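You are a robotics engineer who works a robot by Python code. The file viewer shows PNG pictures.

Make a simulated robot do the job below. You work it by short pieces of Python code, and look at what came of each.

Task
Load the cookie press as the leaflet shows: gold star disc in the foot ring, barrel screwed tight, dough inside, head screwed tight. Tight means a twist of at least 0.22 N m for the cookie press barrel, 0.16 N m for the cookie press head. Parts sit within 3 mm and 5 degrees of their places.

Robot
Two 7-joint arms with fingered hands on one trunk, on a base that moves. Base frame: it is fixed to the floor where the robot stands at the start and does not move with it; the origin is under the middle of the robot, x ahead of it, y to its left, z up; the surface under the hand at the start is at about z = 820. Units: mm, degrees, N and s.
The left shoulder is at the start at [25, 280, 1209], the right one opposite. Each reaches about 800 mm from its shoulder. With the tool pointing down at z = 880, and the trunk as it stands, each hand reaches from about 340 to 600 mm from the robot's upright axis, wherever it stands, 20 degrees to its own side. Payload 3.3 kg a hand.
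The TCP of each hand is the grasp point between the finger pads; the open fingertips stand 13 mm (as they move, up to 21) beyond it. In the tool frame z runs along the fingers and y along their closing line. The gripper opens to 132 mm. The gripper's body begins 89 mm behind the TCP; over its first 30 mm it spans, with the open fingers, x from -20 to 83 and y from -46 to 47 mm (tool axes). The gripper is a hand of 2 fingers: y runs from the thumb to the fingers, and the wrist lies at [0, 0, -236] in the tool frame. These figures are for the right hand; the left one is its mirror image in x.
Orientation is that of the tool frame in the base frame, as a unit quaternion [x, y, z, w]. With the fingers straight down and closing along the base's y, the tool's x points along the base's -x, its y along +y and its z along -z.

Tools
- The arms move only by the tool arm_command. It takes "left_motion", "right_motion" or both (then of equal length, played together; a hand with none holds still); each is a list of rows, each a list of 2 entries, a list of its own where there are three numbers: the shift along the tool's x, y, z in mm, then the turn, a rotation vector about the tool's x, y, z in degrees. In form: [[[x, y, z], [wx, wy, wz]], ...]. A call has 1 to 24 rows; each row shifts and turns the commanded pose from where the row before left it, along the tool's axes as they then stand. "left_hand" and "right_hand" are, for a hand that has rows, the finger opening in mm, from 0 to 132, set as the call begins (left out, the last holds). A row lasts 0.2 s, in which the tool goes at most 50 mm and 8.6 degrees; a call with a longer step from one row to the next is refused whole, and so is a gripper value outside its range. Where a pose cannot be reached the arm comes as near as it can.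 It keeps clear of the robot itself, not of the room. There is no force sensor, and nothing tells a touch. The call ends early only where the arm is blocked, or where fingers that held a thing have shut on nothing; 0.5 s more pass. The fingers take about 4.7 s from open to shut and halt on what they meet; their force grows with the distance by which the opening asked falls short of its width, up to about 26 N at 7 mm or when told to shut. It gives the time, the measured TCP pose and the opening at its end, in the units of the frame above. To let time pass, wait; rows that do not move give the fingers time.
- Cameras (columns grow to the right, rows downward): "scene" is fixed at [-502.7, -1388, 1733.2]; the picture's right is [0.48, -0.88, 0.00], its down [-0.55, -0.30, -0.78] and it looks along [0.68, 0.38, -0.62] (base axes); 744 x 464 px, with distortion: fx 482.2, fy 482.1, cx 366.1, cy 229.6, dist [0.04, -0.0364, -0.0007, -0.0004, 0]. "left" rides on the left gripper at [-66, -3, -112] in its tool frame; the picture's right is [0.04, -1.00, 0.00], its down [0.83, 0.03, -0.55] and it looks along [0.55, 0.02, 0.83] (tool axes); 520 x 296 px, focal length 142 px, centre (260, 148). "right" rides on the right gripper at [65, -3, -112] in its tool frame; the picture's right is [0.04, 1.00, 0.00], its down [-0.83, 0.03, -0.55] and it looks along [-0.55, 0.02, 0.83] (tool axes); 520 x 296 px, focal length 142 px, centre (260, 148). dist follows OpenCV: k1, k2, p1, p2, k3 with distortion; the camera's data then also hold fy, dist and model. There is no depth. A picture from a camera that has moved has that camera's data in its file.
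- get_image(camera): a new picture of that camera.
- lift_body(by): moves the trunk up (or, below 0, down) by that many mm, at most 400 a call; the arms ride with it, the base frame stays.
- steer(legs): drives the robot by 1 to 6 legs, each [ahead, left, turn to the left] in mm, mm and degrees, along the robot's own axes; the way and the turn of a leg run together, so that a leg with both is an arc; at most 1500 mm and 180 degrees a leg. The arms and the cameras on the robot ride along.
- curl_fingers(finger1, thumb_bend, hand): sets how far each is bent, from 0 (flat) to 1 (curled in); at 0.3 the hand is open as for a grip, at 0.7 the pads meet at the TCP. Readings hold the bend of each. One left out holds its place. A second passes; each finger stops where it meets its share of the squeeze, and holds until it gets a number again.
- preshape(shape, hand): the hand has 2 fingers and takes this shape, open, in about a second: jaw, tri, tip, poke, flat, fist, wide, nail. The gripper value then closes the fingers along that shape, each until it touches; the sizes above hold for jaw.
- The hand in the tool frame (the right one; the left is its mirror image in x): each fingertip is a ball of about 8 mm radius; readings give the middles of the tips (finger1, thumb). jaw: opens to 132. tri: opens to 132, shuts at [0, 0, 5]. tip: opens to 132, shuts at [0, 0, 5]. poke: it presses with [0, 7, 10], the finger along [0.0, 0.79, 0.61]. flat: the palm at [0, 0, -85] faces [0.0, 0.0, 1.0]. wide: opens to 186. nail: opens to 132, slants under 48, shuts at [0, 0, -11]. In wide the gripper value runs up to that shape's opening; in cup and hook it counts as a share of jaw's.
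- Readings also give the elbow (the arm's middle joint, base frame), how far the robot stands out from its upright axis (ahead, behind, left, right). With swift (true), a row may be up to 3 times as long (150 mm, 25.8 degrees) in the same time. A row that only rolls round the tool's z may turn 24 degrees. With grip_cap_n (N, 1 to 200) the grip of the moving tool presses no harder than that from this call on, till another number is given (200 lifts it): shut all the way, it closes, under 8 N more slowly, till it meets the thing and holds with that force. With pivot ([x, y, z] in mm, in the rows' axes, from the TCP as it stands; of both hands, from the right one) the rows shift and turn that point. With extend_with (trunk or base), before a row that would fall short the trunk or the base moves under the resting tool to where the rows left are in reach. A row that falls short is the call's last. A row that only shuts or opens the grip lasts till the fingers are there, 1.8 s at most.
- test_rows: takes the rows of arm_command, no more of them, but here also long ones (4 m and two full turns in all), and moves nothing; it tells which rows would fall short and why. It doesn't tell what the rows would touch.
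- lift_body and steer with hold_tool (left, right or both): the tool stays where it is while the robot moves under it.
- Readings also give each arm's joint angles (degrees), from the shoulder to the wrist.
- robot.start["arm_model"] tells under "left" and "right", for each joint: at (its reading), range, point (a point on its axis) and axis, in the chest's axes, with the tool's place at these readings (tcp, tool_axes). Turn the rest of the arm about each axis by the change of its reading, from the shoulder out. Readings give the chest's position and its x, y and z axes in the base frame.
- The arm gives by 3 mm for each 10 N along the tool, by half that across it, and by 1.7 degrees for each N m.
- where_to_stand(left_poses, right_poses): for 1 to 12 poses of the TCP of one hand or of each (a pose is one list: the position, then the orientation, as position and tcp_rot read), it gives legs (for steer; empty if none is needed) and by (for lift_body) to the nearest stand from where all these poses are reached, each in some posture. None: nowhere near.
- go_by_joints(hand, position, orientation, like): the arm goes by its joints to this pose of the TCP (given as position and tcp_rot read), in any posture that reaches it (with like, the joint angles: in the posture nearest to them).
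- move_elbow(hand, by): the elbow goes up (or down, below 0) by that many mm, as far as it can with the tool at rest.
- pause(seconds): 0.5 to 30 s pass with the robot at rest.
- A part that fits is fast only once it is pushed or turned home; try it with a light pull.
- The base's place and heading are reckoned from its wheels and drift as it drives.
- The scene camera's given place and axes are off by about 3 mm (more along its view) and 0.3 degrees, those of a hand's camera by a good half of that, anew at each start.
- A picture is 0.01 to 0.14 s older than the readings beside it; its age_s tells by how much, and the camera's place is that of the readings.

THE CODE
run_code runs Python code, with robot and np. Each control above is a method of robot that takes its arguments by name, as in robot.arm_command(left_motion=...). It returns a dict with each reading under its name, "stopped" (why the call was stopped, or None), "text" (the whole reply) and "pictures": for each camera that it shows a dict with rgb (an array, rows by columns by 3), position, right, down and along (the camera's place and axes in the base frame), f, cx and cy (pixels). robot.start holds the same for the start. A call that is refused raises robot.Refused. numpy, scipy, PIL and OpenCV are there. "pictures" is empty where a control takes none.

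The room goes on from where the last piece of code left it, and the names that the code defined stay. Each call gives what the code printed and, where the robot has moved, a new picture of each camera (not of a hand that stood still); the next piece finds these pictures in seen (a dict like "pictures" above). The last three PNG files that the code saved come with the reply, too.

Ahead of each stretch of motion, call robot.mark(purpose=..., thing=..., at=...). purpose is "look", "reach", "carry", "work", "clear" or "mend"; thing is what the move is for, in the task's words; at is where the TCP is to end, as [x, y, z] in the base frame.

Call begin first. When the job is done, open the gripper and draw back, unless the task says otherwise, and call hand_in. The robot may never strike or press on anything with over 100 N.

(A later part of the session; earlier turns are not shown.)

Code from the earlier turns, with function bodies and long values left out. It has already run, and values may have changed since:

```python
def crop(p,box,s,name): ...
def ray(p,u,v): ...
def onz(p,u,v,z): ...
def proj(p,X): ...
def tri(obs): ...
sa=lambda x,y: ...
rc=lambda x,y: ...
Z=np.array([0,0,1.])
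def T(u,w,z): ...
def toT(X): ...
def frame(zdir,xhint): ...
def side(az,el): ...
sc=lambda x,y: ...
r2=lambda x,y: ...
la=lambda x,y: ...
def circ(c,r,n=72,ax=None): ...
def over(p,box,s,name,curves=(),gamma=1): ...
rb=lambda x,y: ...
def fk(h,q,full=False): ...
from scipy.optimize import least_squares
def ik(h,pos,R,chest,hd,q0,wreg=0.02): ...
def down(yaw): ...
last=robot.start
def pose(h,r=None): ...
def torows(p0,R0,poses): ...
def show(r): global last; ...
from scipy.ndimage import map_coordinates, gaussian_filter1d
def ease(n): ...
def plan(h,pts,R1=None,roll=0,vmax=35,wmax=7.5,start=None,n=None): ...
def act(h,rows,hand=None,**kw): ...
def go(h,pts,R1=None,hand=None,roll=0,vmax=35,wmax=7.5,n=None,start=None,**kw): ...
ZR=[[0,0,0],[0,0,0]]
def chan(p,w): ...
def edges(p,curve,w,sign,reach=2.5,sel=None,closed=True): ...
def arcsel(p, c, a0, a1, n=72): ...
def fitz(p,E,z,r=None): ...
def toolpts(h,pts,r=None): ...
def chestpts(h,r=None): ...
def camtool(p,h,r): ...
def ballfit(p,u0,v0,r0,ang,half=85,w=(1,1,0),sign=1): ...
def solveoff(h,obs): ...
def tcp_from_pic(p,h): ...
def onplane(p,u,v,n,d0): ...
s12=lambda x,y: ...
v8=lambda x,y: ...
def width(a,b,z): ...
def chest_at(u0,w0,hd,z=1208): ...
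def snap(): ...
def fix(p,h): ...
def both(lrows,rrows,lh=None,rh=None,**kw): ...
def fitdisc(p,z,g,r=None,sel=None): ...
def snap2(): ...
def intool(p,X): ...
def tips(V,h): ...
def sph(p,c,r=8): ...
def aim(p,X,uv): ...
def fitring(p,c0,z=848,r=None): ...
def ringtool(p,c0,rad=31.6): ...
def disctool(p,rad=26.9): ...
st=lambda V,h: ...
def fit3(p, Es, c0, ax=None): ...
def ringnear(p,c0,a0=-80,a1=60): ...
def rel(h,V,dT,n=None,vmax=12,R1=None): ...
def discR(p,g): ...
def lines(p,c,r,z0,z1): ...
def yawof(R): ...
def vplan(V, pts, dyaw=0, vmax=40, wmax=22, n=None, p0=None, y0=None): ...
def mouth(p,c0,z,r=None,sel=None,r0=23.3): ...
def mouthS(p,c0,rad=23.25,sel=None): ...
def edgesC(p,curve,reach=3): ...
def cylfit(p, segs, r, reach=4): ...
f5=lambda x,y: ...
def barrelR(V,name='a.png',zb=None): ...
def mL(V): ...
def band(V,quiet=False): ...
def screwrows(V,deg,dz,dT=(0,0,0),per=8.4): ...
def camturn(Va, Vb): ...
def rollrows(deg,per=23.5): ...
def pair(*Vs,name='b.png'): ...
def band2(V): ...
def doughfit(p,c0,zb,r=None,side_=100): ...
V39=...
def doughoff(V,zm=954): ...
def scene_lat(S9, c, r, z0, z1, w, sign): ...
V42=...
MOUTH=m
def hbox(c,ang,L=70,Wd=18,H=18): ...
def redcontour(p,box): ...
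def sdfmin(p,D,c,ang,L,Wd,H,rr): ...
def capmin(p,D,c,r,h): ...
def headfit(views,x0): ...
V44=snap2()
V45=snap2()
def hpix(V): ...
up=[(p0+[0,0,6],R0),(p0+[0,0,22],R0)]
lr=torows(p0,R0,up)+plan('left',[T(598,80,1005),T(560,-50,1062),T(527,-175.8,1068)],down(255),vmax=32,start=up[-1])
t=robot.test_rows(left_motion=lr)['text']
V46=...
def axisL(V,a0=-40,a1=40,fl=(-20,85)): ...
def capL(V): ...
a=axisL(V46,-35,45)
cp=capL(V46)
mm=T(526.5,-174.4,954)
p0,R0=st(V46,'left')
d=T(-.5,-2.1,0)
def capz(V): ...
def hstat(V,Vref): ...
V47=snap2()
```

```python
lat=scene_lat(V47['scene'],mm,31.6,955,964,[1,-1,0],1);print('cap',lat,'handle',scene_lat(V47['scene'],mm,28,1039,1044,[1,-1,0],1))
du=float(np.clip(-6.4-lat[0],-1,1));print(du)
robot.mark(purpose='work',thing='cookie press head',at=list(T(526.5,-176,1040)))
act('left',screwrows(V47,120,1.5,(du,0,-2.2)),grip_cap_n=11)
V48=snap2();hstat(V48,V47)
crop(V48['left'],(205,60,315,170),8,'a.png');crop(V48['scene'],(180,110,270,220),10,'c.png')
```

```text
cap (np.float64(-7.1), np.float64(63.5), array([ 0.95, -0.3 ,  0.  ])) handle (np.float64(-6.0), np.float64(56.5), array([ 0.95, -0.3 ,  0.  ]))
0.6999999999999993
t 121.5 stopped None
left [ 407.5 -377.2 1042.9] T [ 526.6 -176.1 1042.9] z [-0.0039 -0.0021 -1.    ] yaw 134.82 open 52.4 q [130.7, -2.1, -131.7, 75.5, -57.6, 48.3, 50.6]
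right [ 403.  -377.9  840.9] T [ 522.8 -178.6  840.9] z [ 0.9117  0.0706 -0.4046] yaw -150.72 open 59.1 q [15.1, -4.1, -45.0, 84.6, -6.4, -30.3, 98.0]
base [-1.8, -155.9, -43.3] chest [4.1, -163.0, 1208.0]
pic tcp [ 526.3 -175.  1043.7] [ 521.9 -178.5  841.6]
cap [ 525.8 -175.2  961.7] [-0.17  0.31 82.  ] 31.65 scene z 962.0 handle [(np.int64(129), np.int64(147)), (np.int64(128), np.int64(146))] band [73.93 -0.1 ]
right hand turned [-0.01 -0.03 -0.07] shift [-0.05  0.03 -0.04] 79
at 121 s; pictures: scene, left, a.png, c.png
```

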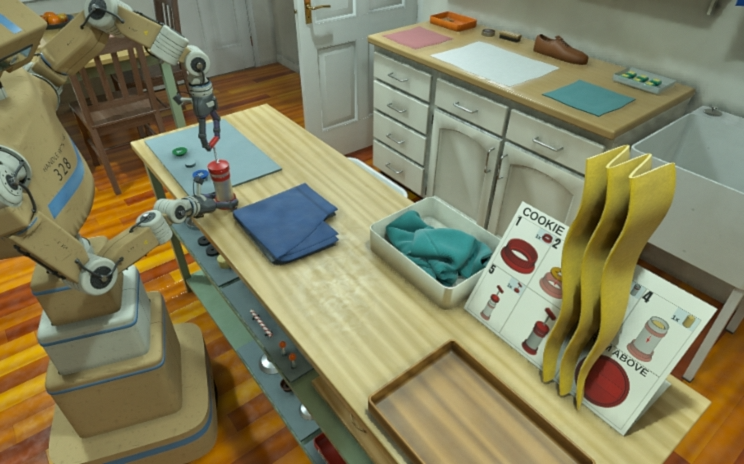

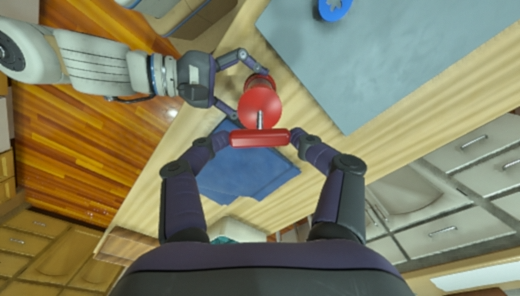

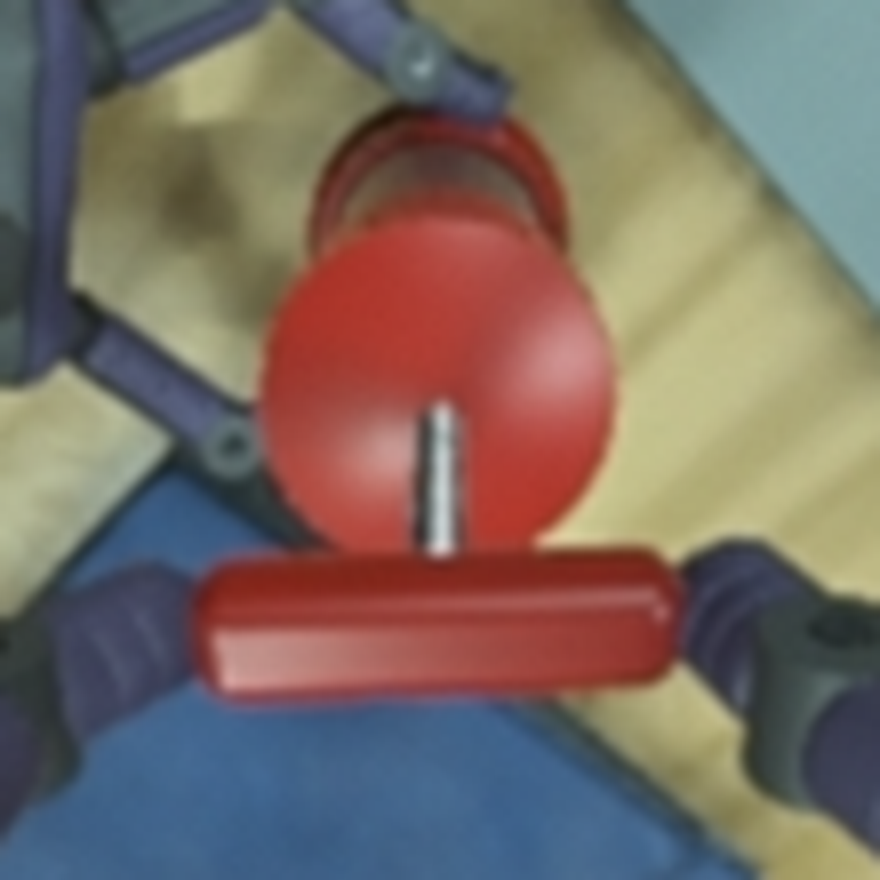

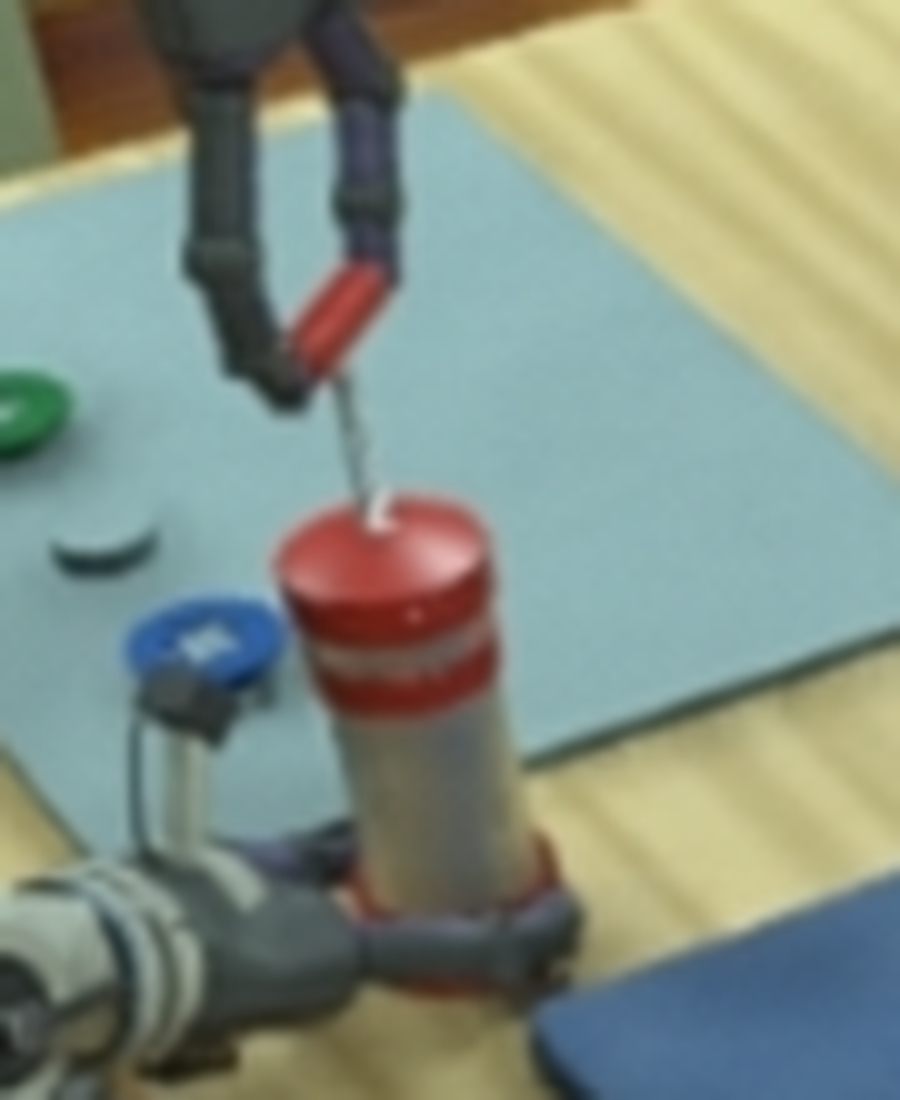

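```python
import io,contextlib,re
def twist(Vref,V):
    s=io.StringIO()
    with contextlib.redirect_stdout(s):camturn(Vref,V)
    return float(re.findall(r'\[([^\]]*)\]',s.getvalue())[0].split()[2])
act('left',screwrows(V48,108,1.0,(0,0,-.7)))
V49=snap2();hstat(V49,V47)
if twist(V47,V49)>-.16 and last['left_opening']>51:
    act('left',screwrows(V49,106,.9))
    V50=snap2();hstat(V50,V47);Vn=V50
else: Vn=V49
crop(Vn['left'],(205,60,315,170),8,'a.png');crop(Vn['scene'],(180,110,270,220),10,'c.png')
```

```text
t 124.8 stopped None
left [ 407.9 -378.7 1043.4] T [ 527.6 -177.3 1043.4] z [-0.002 -0.    -1.   ] yaw 26.71 open 52.4 q [130.3, -2.3, -131.8, 74.9, -57.6, 48.2, -57.6]
right [ 403.  -378.   840.9] T [ 522.8 -178.7  840.9] z [ 0.9116  0.0723 -0.4046] yaw -150.87 open 59.1 q [15.1, -4.1, -44.9, 84.4, -6.4, -30.1, 98.1]
base [-1.8, -155.9, -43.3] chest [3.7, -162.8, 1208.4]
pic tcp [ 528.2 -178.1 1044.1] [ 522.5 -178.9  841.3]
cap [ 528.  -178.   962.1] [-0.11  0.13 82.  ] 32.32 scene z 960.8 handle [(np.int64(129), np.int64(147)), (np.int64(128), np.int64(164))] band [73.81 -1.36]
right hand turned [ 0.02  0.   -0.06] shift [ 0.04 -0.07 -0.01] 79
t 128.3 stopped None
left [ 408.8 -376.6 1040.5] T [ 527.6 -175.  1040.5] z [-0.0053  0.0035 -1.    ] yaw -79.35 open 52.4 q [133.7, -4.0, -139.3, 78.1, -45.4, 51.5, -156.4]
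right [ 403.  -377.9  840.9] T [ 522.8 -178.6  840.9] z [ 0.9117  0.0706 -0.4046] yaw -150.72 open 59.1 q [15.1, -4.1, -45.0, 84.4, -6.4, -30.1, 98.0]
base [-1.8, -155.9, -43.3] chest [3.7, -163.0, 1208.3]
pic tcp [ 526.8 -175.8 1042.6] [ 522.5 -178.8  841.3]
cap [ 526.6 -175.6  960.6] [ 0.07  0.2  82.  ] 31.68 scene z 960.0 handle [(np.int64(130), np.int64(147)), (np.int64(129), np.int64(146))] band [73.83 -0.75]
right hand turned [-0.01 -0.02 -0.06] shift [-0.04 -0.01 -0.07] 79
at 128 s; pictures: scene, left, a.png, c.png
```

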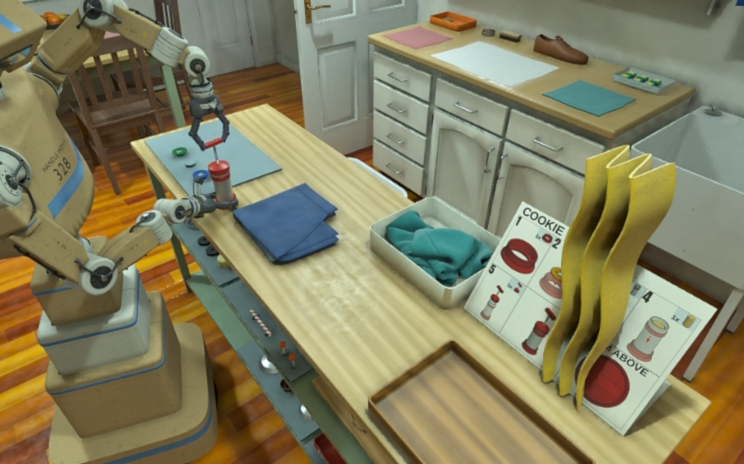

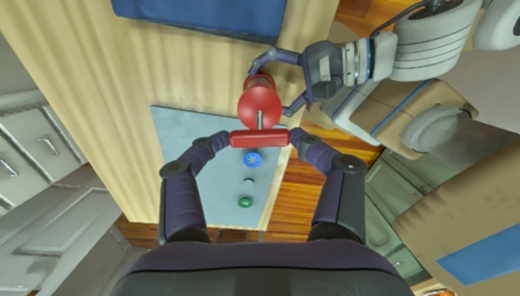

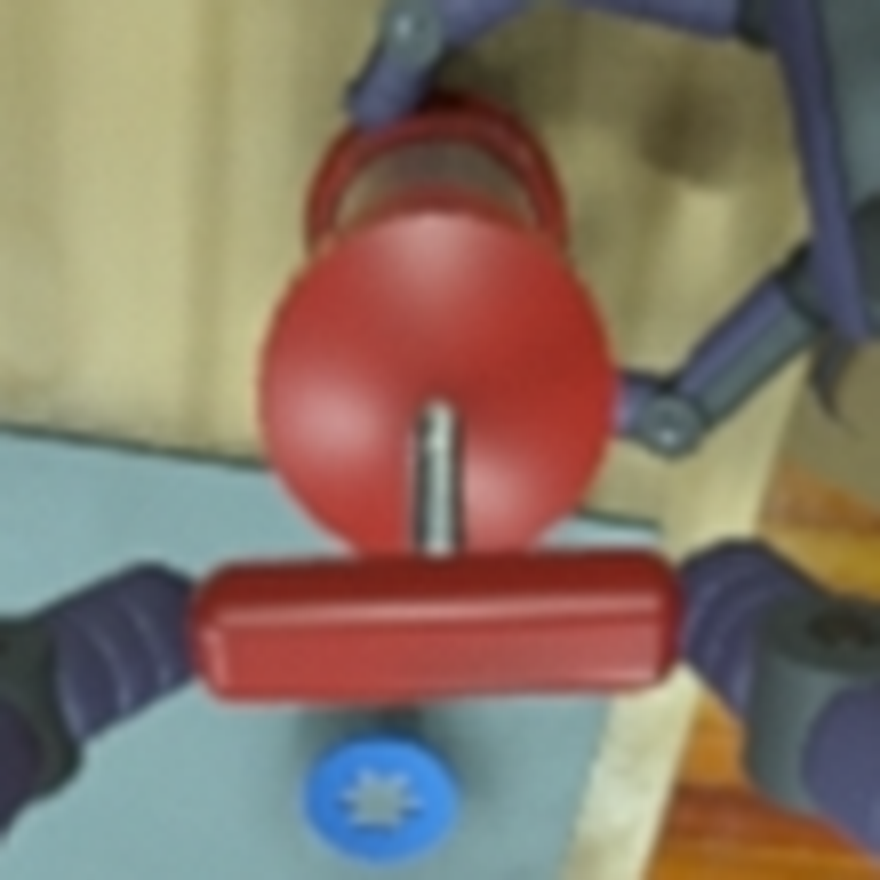

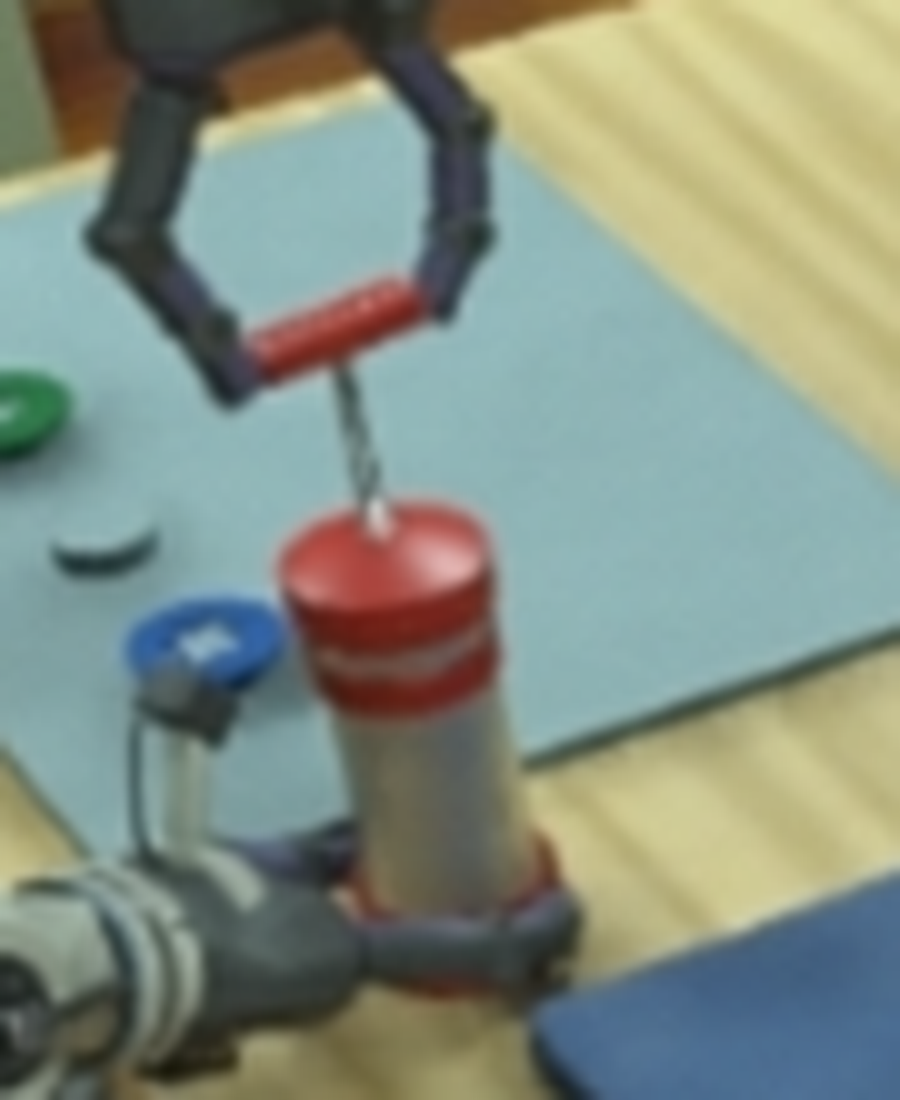

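```python
t=robot.test_rows(left_motion=rollrows(-360))['text'];print(t)
back=-360 if t.startswith('every') else -180
act('left',[ZR,ZR]+rollrows(back),70)
V51=snap2();hstat(V51,V47)
def handle(V):
    p=V['left'];E=redcontour(p,np.array((222,122,298,156)));E=E[(E[:,1]>132)|(np.abs(E[:,0]-259.5)>17)];E=E[::4];D=np.array([ray(p,*e)[1] for e in E])
    c0=p['tcp']+p['R'].apply([0,0,5]);a0=yawof(p['R'])-90
    s=least_squares(lambda x:sdfmin(p,D,c0+x[:3],a0+x[3],56.3,14,14,4.7)-.35,np.zeros(4),loss='cauchy',f_scale=.4)
    return np.r_[intool(p,c0+s.x[:3]),s.x[3]]
print([handle(V) for V in (V44,V45,V46,V48,V50,V51)])
crop(V51['left'],(205,60,315,170),8,'a.png')
```

```text
left hand would fall short: row 17 (row 17: joint 5, 7 at its end (1 is at the shoulder); short by 2.0 mm and 7.0 degrees; another posture of the arm reaches the last pose; with extend_with the robot looks for a place from which the rows are in reach)
left fingertips at the last pose, as now bent (base frame): [[441.0, -386.0, 1035.0], [374.0, -370.0, 1035.0]]
t 131.7 stopped None
left [ 408.1 -377.1 1039.4] T [ 527.1 -175.8 1039.4] z [-0.0019 -0.0041 -1.    ] yaw 101.07 open 69.9 q [124.8, -0.3, -121.2, 70.2, -72.4, 41.6, 7.8]
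right [ 403.  -377.9  840.8] T [ 522.8 -178.6  840.8] z [ 0.9115  0.0734 -0.4046] yaw -150.63 open 59.1 q [15.2, -4.1, -44.9, 84.6, -6.6, -30.4, 98.1]
base [-1.8, -155.9, -43.3] chest [3.9, -161.2, 1207.7]
pic tcp [ 528.  -176.  1041.3] [ 522.5 -178.7  841.3]
cap [ 526.6 -176.9  959.3] [ 0.44  1.39 82.  ] 31.8 scene z 959.8 handle [(np.int64(130), np.int64(148)), (np.int64(128), np.int64(147))] band [73.7  -1.04]
right hand turned [ 0.    0.01 -0.02] shift [-0.04  0.07 -0.1 ] 79
[array([ 1.  ,  0.25,  6.29, -0.35]), array([-0.48,  0.3 ,  3.5 , -0.17]), array([-1.6 ,  0.48,  0.97, -0.78]), array([-1.97, -0.25,  0.44, -0.26]), array([-1.62, -0.03,  0.89,  0.2 ]), array([-1.94,  0.88, -1.45, -0.18])]
at 132 s; pictures: scene, left, a.png
```

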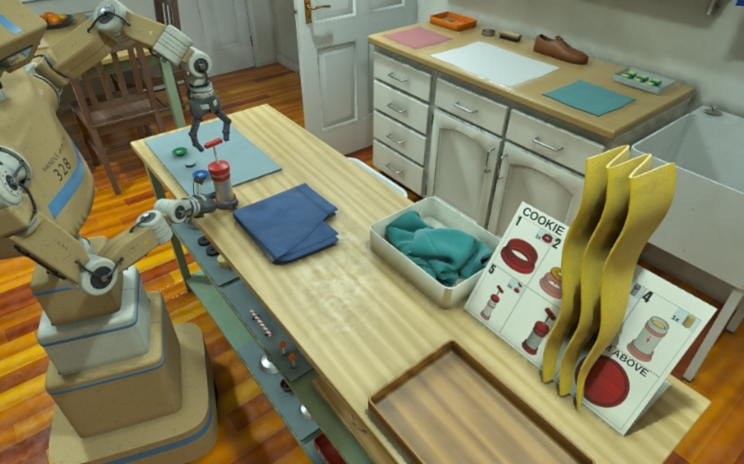

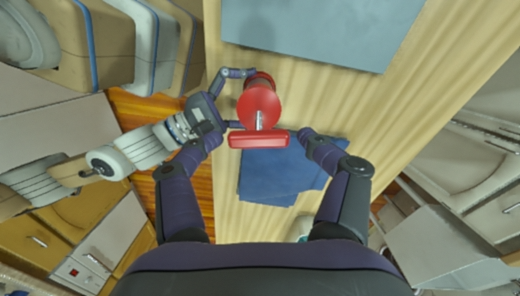

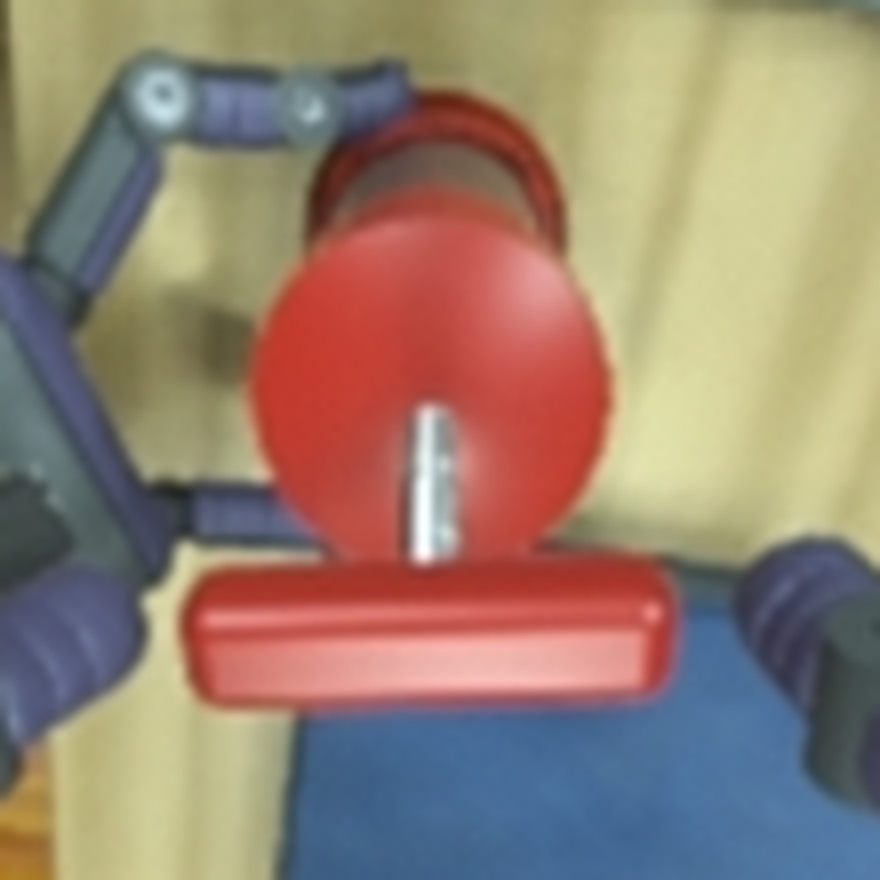

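```python
act('left',[[[0,.9,-1.4],[0,0,0]],ZR,ZR,ZR]+screwrows(V51,96,1.1),0)
V52=snap2();hstat(V52,V47);Vn=V52
if twist(V47,V52)>-.16 and last['left_opening']>51:
    act('left',screwrows(V52,95,.8))
    V53=snap2();hstat(V53,V47);Vn=V53
print(handle(Vn))
crop(Vn['left'],(205,60,315,170),8,'a.png');crop(Vn['scene'],(180,110,270,220),10,'c.png')
```

```text
t 135.5 stopped None
left [ 408.1 -376.7 1040.4] T [ 527.  -175.4 1040.4] z [-0.0052  0.005  -1.    ] yaw 4.72 open 53.2 q [130.4, -2.2, -132.2, 75.6, -56.8, 48.2, -78.9]
right [ 402.7 -377.8  841. ] T [ 522.5 -178.6  841. ] z [ 0.9115  0.0734 -0.4046] yaw -150.63 open 59.1 q [15.1, -4.1, -45.0, 84.4, -6.4, -30.1, 98.0]
base [-1.8, -155.9, -43.3] chest [4.4, -161.9, 1209.1]
pic tcp [ 526.4 -176.6 1042.2] [ 522.2 -178.8  841.5]
cap [ 526.4 -176.7  960.2] [-0.27 -0.17 82.  ] 31.8 scene z 959.2 handle [(np.int64(131), np.int64(148)), (np.int64(128), np.int64(146))] band [73.39 -0.4 ]
right hand turned [-0.02 -0.06 -0.06] shift [-0.35  0.06 -0.  ] 79
t 138.5 stopped None
left [ 406.9 -378.3 1040.2] T [ 526.5 -177.3 1040.2] z [-0.0055  0.0012 -1.    ] yaw -90.04 open 53.2 q [134.3, -4.5, -140.6, 78.8, -42.7, 51.6, -165.2]
right [ 402.9 -377.9  840.9] T [ 522.7 -178.6  840.9] z [ 0.9115  0.0734 -0.4046] yaw -150.63 open 59.1 q [15.1, -4.1, -45.0, 84.5, -6.4, -30.2, 98.0]
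base [-1.8, -155.9, -43.3] chest [4.5, -161.9, 1208.8]
pic tcp [ 526.4 -176.2 1040. ] [ 522.3 -178.8  841.3]
cap [ 526.5 -175.   958. ] [ 1.25  0.35 82.  ] 31.68 scene z 958.2 handle [(np.int64(131), np.int64(148)), (np.int64(129), np.int64(146))] band [73.69 -0.93]
right hand turned [ 0.    0.01 -0.05] shift [-0.07 -0.03 -0.01] 79
[-0.73  0.45  0.82  0.7 ]
at 138 s; pictures: scene, left, a.png, c.png
```

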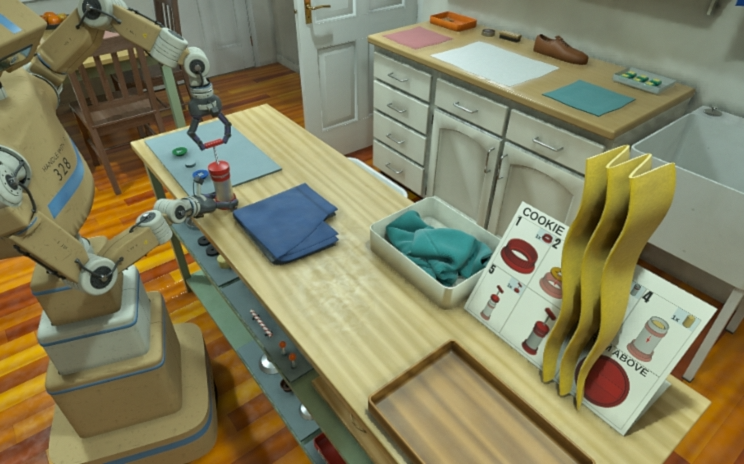

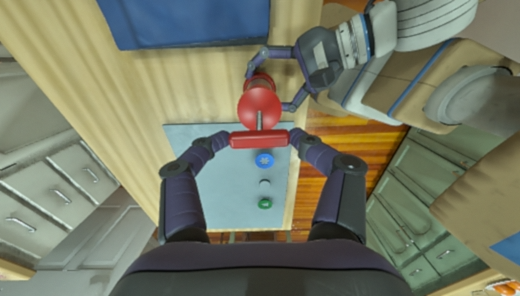

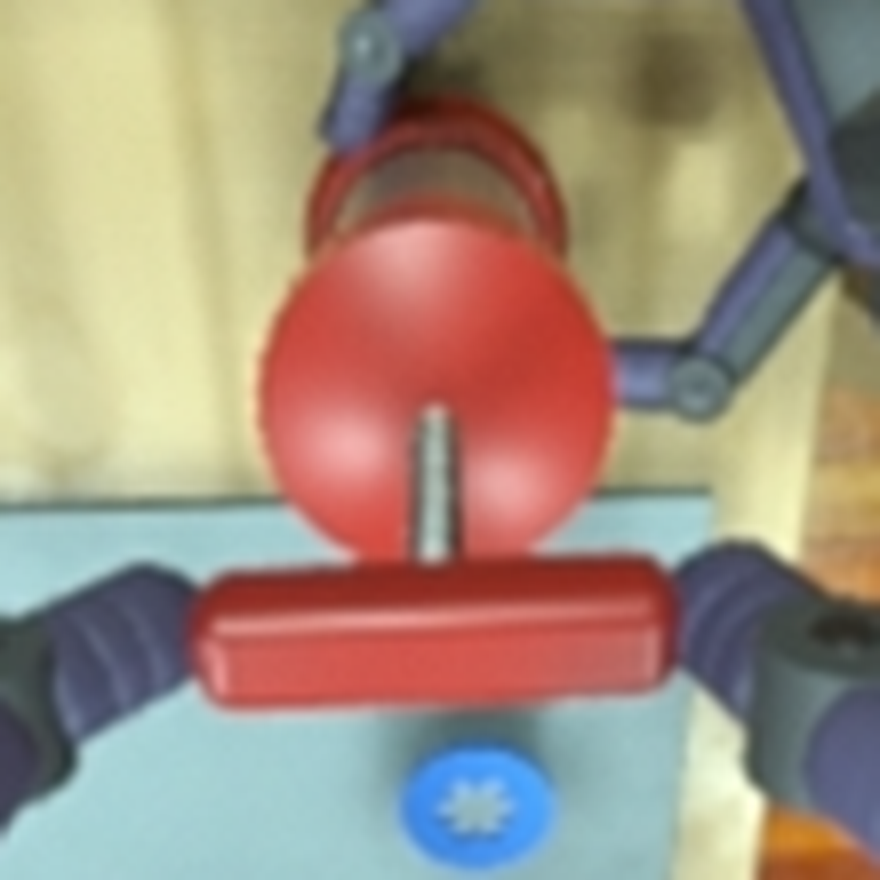

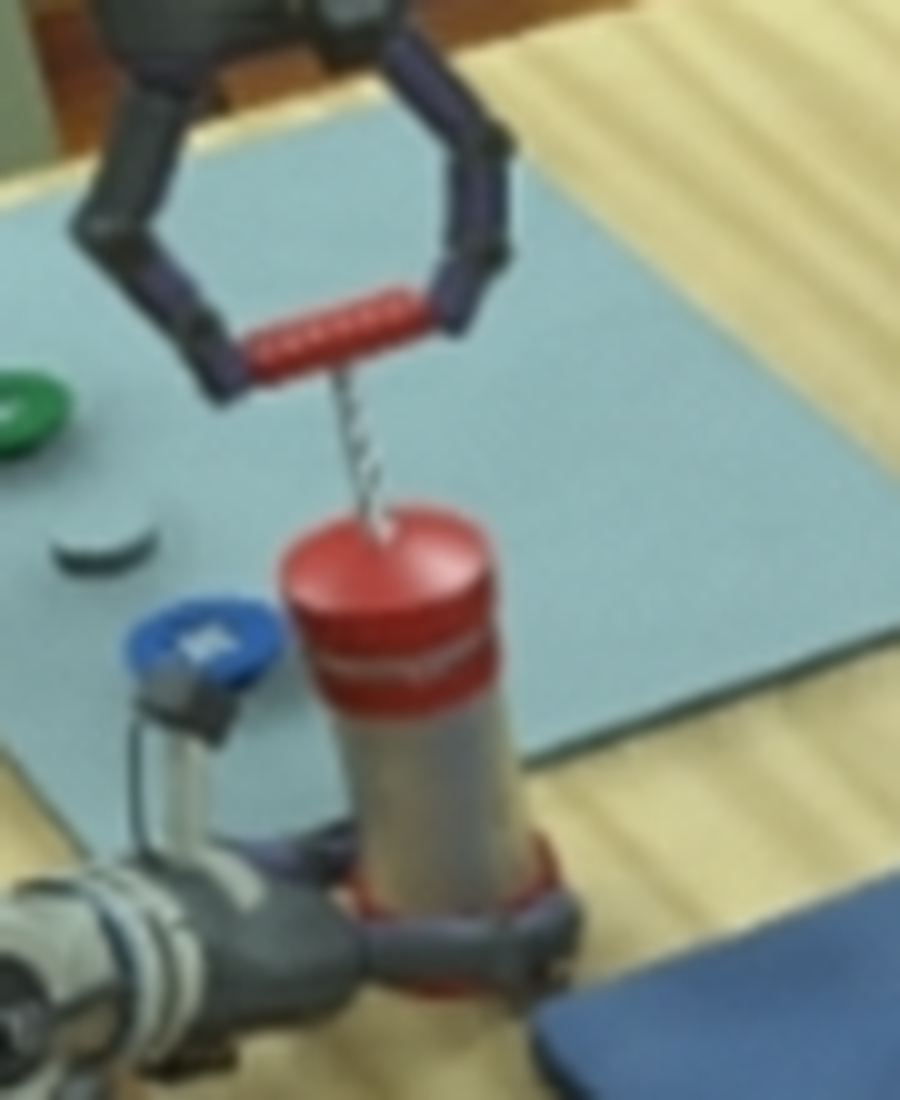

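```python
t=robot.test_rows(left_motion=rollrows(-360.5))['text'];print(t)
back=-360.5 if t.startswith('every') else -180.5
act('left',[ZR,ZR]+rollrows(back),70)
V54=snap2();hstat(V54,V47);h=handle(V54);print(h)
crop(V54['left'],(205,60,315,170),8,'a.png')
```

```text
every row is in reach
left fingertips at the last pose, as now bent (base frame): [[438.0, -391.0, 1035.0], [375.0, -363.0, 1036.0]]
t 143.4 stopped None
left [ 407.2 -378.  1039.8] T [ 526.7 -176.9 1039.8] z [-0.0028  0.0006 -1.    ] yaw -89.37 open 69.8 q [122.2, -0.1, -116.6, 67.8, -78.0, 38.3, 174.2]
right [ 403.1 -377.9  840.9] T [ 522.9 -178.5  840.9] z [ 0.9115  0.0734 -0.4046] yaw -150.63 open 59.1 q [15.1, -4.1, -44.9, 84.5, -6.5, -30.2, 98.1]
base [-1.8, -155.9, -43.3] chest [4.7, -161.9, 1208.7]
pic tcp [ 526.6 -176.  1040.1] [ 522.5 -178.7  841.3]
cap [ 526.6 -175.1  958.1] [ 0.86  0.16 82.  ] 31.71 scene z 958.2 handle [(np.int64(131), np.int64(148)), (np.int64(129), np.int64(146))] band [73.67 -1.05]
right hand turned [ 0.01  0.01 -0.01] shift [ 0.04 -0.09  0.07] 79
[0.36 0.12 3.13 0.53]
at 143 s; pictures: scene, left, a.png
```

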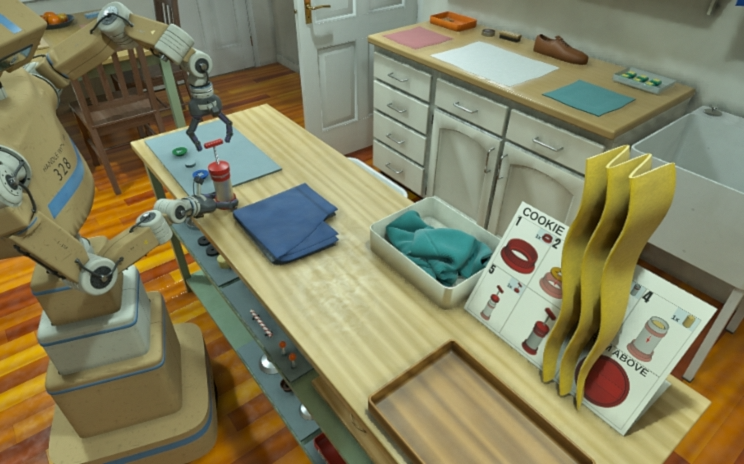

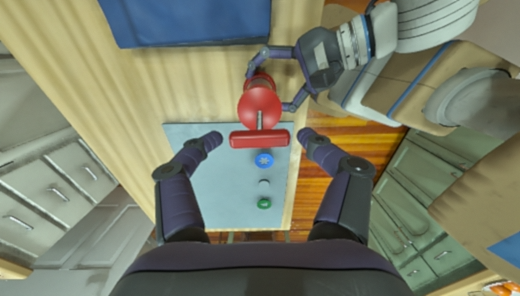

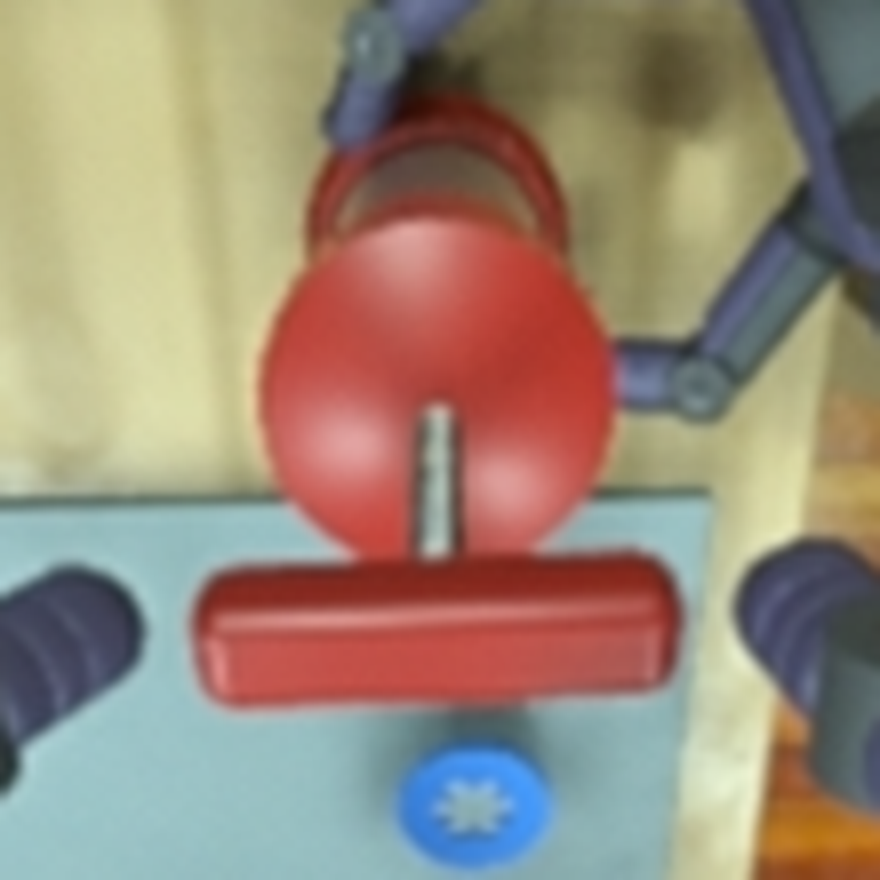

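```python
Vn=V54;hist=[]
for i,a in enumerate((70,60,45,35,30,30,30,30)):
    pre_=[[[.5,0,0],[0,0,0]],ZR,ZR,ZR] if i==0 else []
    act('left',pre_+screwrows(Vn,a,a/120+(.4 if i==0 else 0)),0,grip_cap_n=14)
    Vn=snap2();hstat(Vn,V47);h=handle(Vn);b_=band2(Vn);tw=twist(V47,Vn);print('>>',a,h,tw);hist.append(Vn)
    if tw<-.12 or abs(h[3])>2.5 or last['left_opening']<50.5 or abs(b_[0]-73.7)>1.2 or abs(b_[1]+.8)>1.8 or last['stopped']:break
crop(Vn['left'],(205,60,315,170),8,'a.png');crop(Vn['scene'],(180,110,270,220),10,'c.png');pair(V54,Vn)
```

```text
t 147.4 stopped None
left [ 407.4 -378.5 1039. ] T [ 527.1 -177.3 1039. ] z [ 0.0001  0.004  -1.    ] yaw -159.71 open 52.5 q [128.9, -1.6, -129.1, 74.5, -61.3, 46.4, 114.1]
right [ 402.9 -377.9  841. ] T [ 522.7 -178.6  841. ] z [ 0.9115  0.0734 -0.4046] yaw -150.63 open 59.1 q [15.1, -4.1, -45.0, 84.5, -6.4, -30.2, 98.0]
base [-1.8, -155.9, -43.3] chest [4.7, -162.0, 1208.7]
pic tcp [ 526.1 -175.7 1040.8] [ 522.3 -178.8  841.4]
cap [ 526.  -176.1  958.8] [-0.25  0.53 82.  ] 31.77 scene z 957.8 handle [(np.int64(130), np.int64(147)), (np.int64(129), np.int64(143))] band [73.42 -0.78]
right hand turned [ 0.01 -0.01 -0.04] shift [-0.09 -0.07  0.01] 79
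>> 70 [-1.52  0.6   2.1   0.78] -0.04
t 149.6 stopped None
left [ 408.2 -377.8 1037.7] T [ 527.5 -176.3 1037.7] z [ 0.0006 -0.0028 -1.    ] yaw 140.29 open 52.5 q [129.8, -2.0, -131.1, 75.3, -58.2, 47.2, 56.0]
right [ 402.8 -377.9  841. ] T [ 522.6 -178.7  841. ] z [ 0.9117  0.0706 -0.4046] yaw -150.72 open 59.1 q [15.1, -4.0, -45.0, 84.6, -6.4, -30.3, 98.0]
base [-1.8, -155.9, -43.3] chest [4.2, -162.2, 1207.9]
pic tcp [ 527.1 -176.6 1039.6] [ 522.2 -178.9  841.4]
cap [ 526.2 -176.7  957.6] [-0.56  0.54 82.  ] 31.93 scene z 957.2 handle [(np.int64(129), np.int64(147)), (np.int64(128), np.int64(145))] band [73.39 -0.86]
right hand turned [-0.01 -0.03 -0.07] shift [-0.17  0.08 -0.06] 79
>> 60 [-2.42  0.14 -0.58  0.36] -0.07
t 151.4 stopped None
left [ 407.3 -376.6 1038.7] T [ 526.2 -175.6 1038.7] z [ 0.0005  0.0028 -1.    ] yaw 95.66 open 52.5 q [129.9, -2.0, -131.4, 75.8, -57.7, 47.2, 11.7]
right [ 402.8 -377.8  841. ] T [ 522.6 -178.6  841. ] z [ 0.9115  0.0734 -0.4046] yaw -150.63 open 59.1 q [15.1, -4.1, -45.0, 84.4, -6.4, -30.1, 98.0]
base [-1.8, -155.9, -43.3] chest [3.0, -160.5, 1209.2]
pic tcp [ 526.  -175.2 1039.6] [ 522.2 -178.8  841.5]
cap [ 525.5 -175.5  957.6] [ 0.38  0.45 82.  ] 31.5 scene z 957.2 handle [(np.int64(129), np.int64(147)), (np.int64(127), np.int64(145))] band [73.56 -0.09]
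right hand turned [-0.03 -0.06 -0.07] shift [-0.34  0.17 -0.03] 79
>> 45 [-2.68  0.24 -0.61  0.86] -0.07
t 153.0 stopped None
left [ 405.8 -376.2 1038.6] T [ 524.7 -175.9 1038.6] z [-0.0013 -0.0025 -1.    ] yaw 60.66 open 52.5 q [130.7, -1.9, -132.6, 76.9, -55.4, 47.5, -21.8]
right [ 402.6 -378.   841. ] T [ 522.5 -178.8  841. ] z [ 0.9115  0.0678 -0.4057] yaw -150.81 open 58.9 q [15.0, -4.1, -45.0, 84.6, -6.0, -30.3, 97.9]
base [-1.8, -155.9, -43.3] chest [3.3, -160.4, 1207.5]
pic tcp [ 525.4 -174.7 1039.8] [ 522.5 -177.2  841.3]
cap [ 525.  -175.1  957.8] [ 0.64  0.06 82.  ] 31.76 scene z 957.2 handle [(np.int64(129), np.int64(149)), (np.int64(126), np.int64(145))] band [73.99  0.98]
right hand turned [-0.01 -0.03 -0.25] shift [-0.36 -0.11  0.01] 79
>> 35 [-2.77  0.48 -1.67  2.02] -0.25
at 153 s; pictures: scene, left, a.png, c.png, b.png
```

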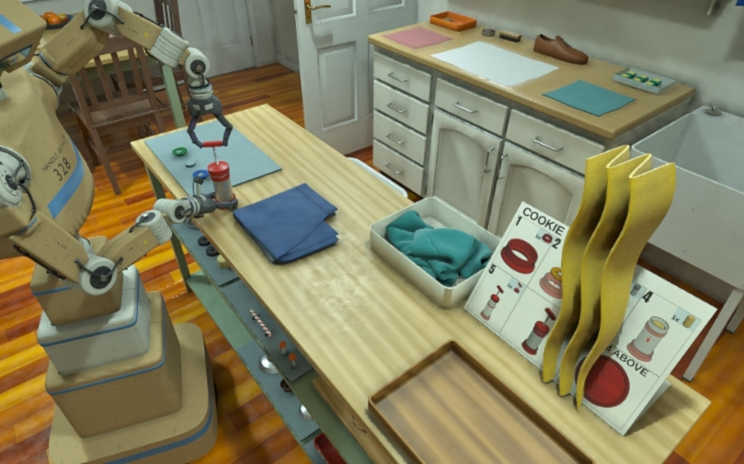

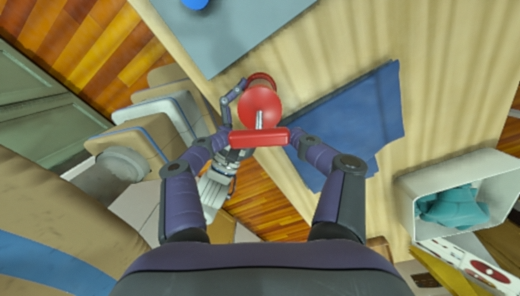

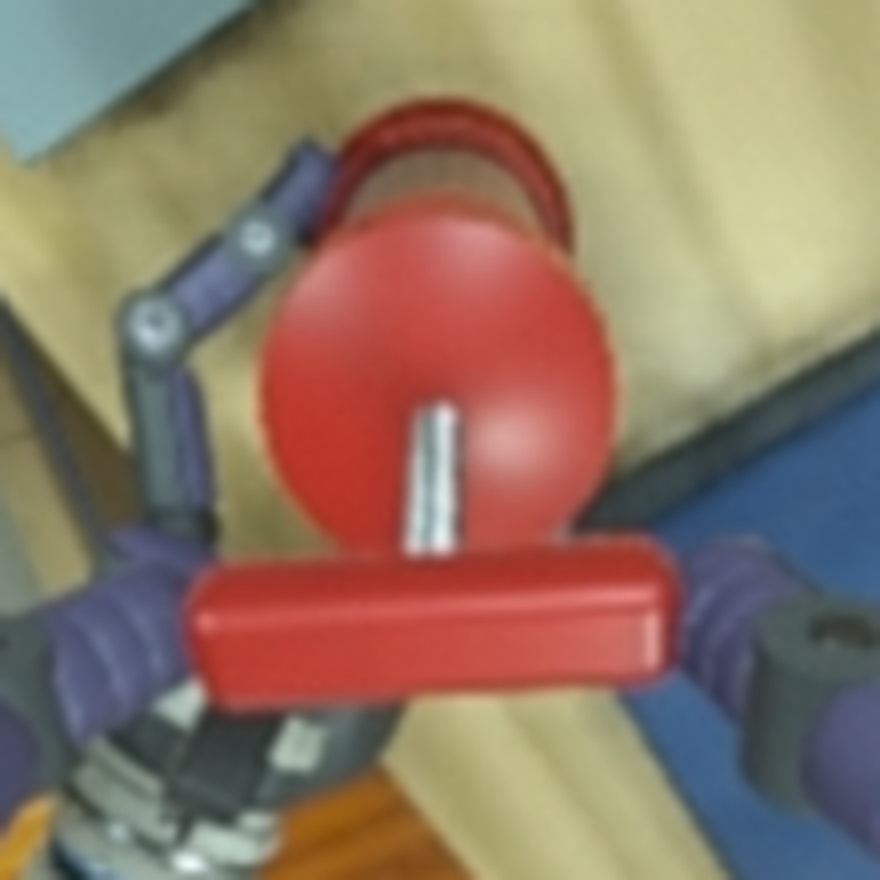

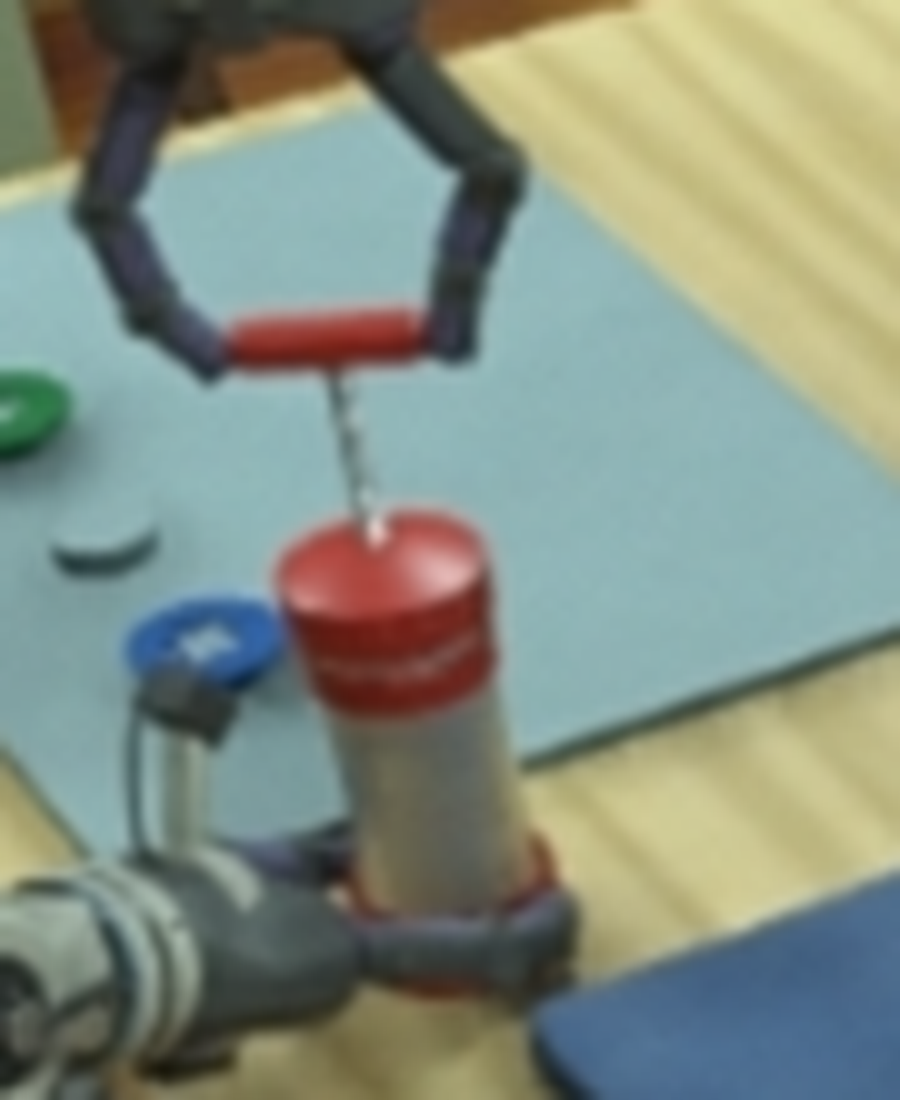

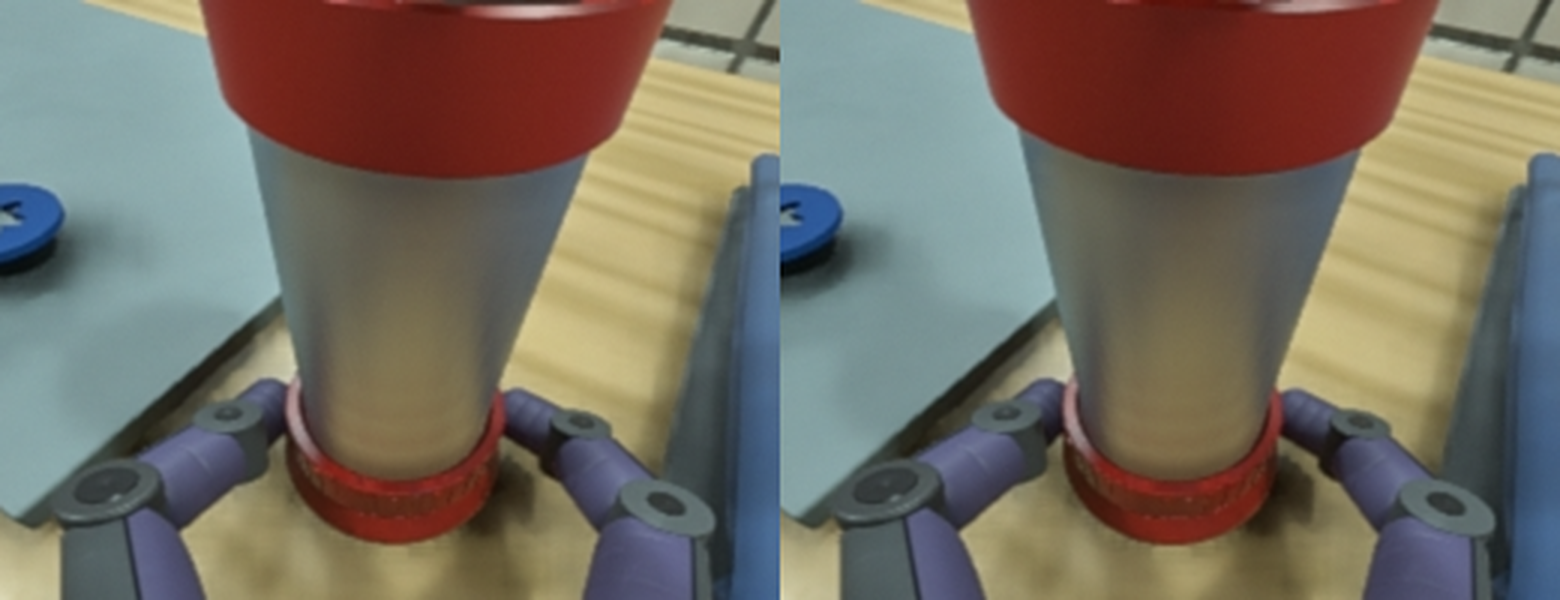

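```python
V55=Vn
d=V55['left']['R'].inv().apply(T(.6,-1.1,0))
both([[[float(x) for x in d],[0,0,0]],ZR,ZR,ZR]+[[[0,0,0],[0,0,a]] for a in (1.5,3,1.5)],[],0,0,grip_cap_n=20)
V56=snap2();hstat(V56,V47);print(handle(V56),yawof(V55['left']['R']),yawof(V56['left']['R']),last['left_fingertips'],last['right_fingertips']);barrelR(V56,None)
crop(V56['left'],(205,60,315,170),8,'a.png');pair(V55,V56)
```

```text
t 154.8 stopped None
left [ 406.5 -378.5 1038.1] T [ 526.2 -177.7 1038.1] z [-0.0019 -0.0005 -1.    ] yaw 54.93 open 52.5 q [130.1, -2.1, -131.8, 76.0, -56.7, 47.4, -28.3]
right [ 403.1 -378.2  840.7] T [ 523.  -178.8  840.7] z [ 0.912   0.0618 -0.4056] yaw -151.60 open 57.4 q [14.9, -4.2, -45.0, 84.5, -5.8, -30.3, 97.9]
base [-1.8, -155.9, -43.3] chest [3.7, -160.5, 1207.4]
pic tcp [ 525.9 -176.9 1038.6] [ 522.2 -178.4  841.3]
cap [ 525.6 -176.3  956.6] [-0.4   0.45 82.  ] 31.81 scene z 956.4 handle [(np.int64(129), np.int64(149)), (np.int64(126), np.int64(145))] band [73.56  0.14]
right hand turned [ 0.14  0.04 -0.51] shift [-0.04 -0.34 -0.13] 79
[-3.43  0.88 -2.69  2.35] 60.65730022659555 55.0425577238293 [[-0.1, 34.1, 5.0], [0.6, -33.9, 3.3]] [[0.4, 35.8, 4.5], [0.0, -37.6, 4.4]]
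ring [ 524.6 -177.5  847.3] in tool [ 6.5   0.39 -0.04] barrel-ring [0.5 0.7 0. ] tilt [-0.33 -0.6 ]
at 155 s; pictures: scene, left, a.png, b.png
```

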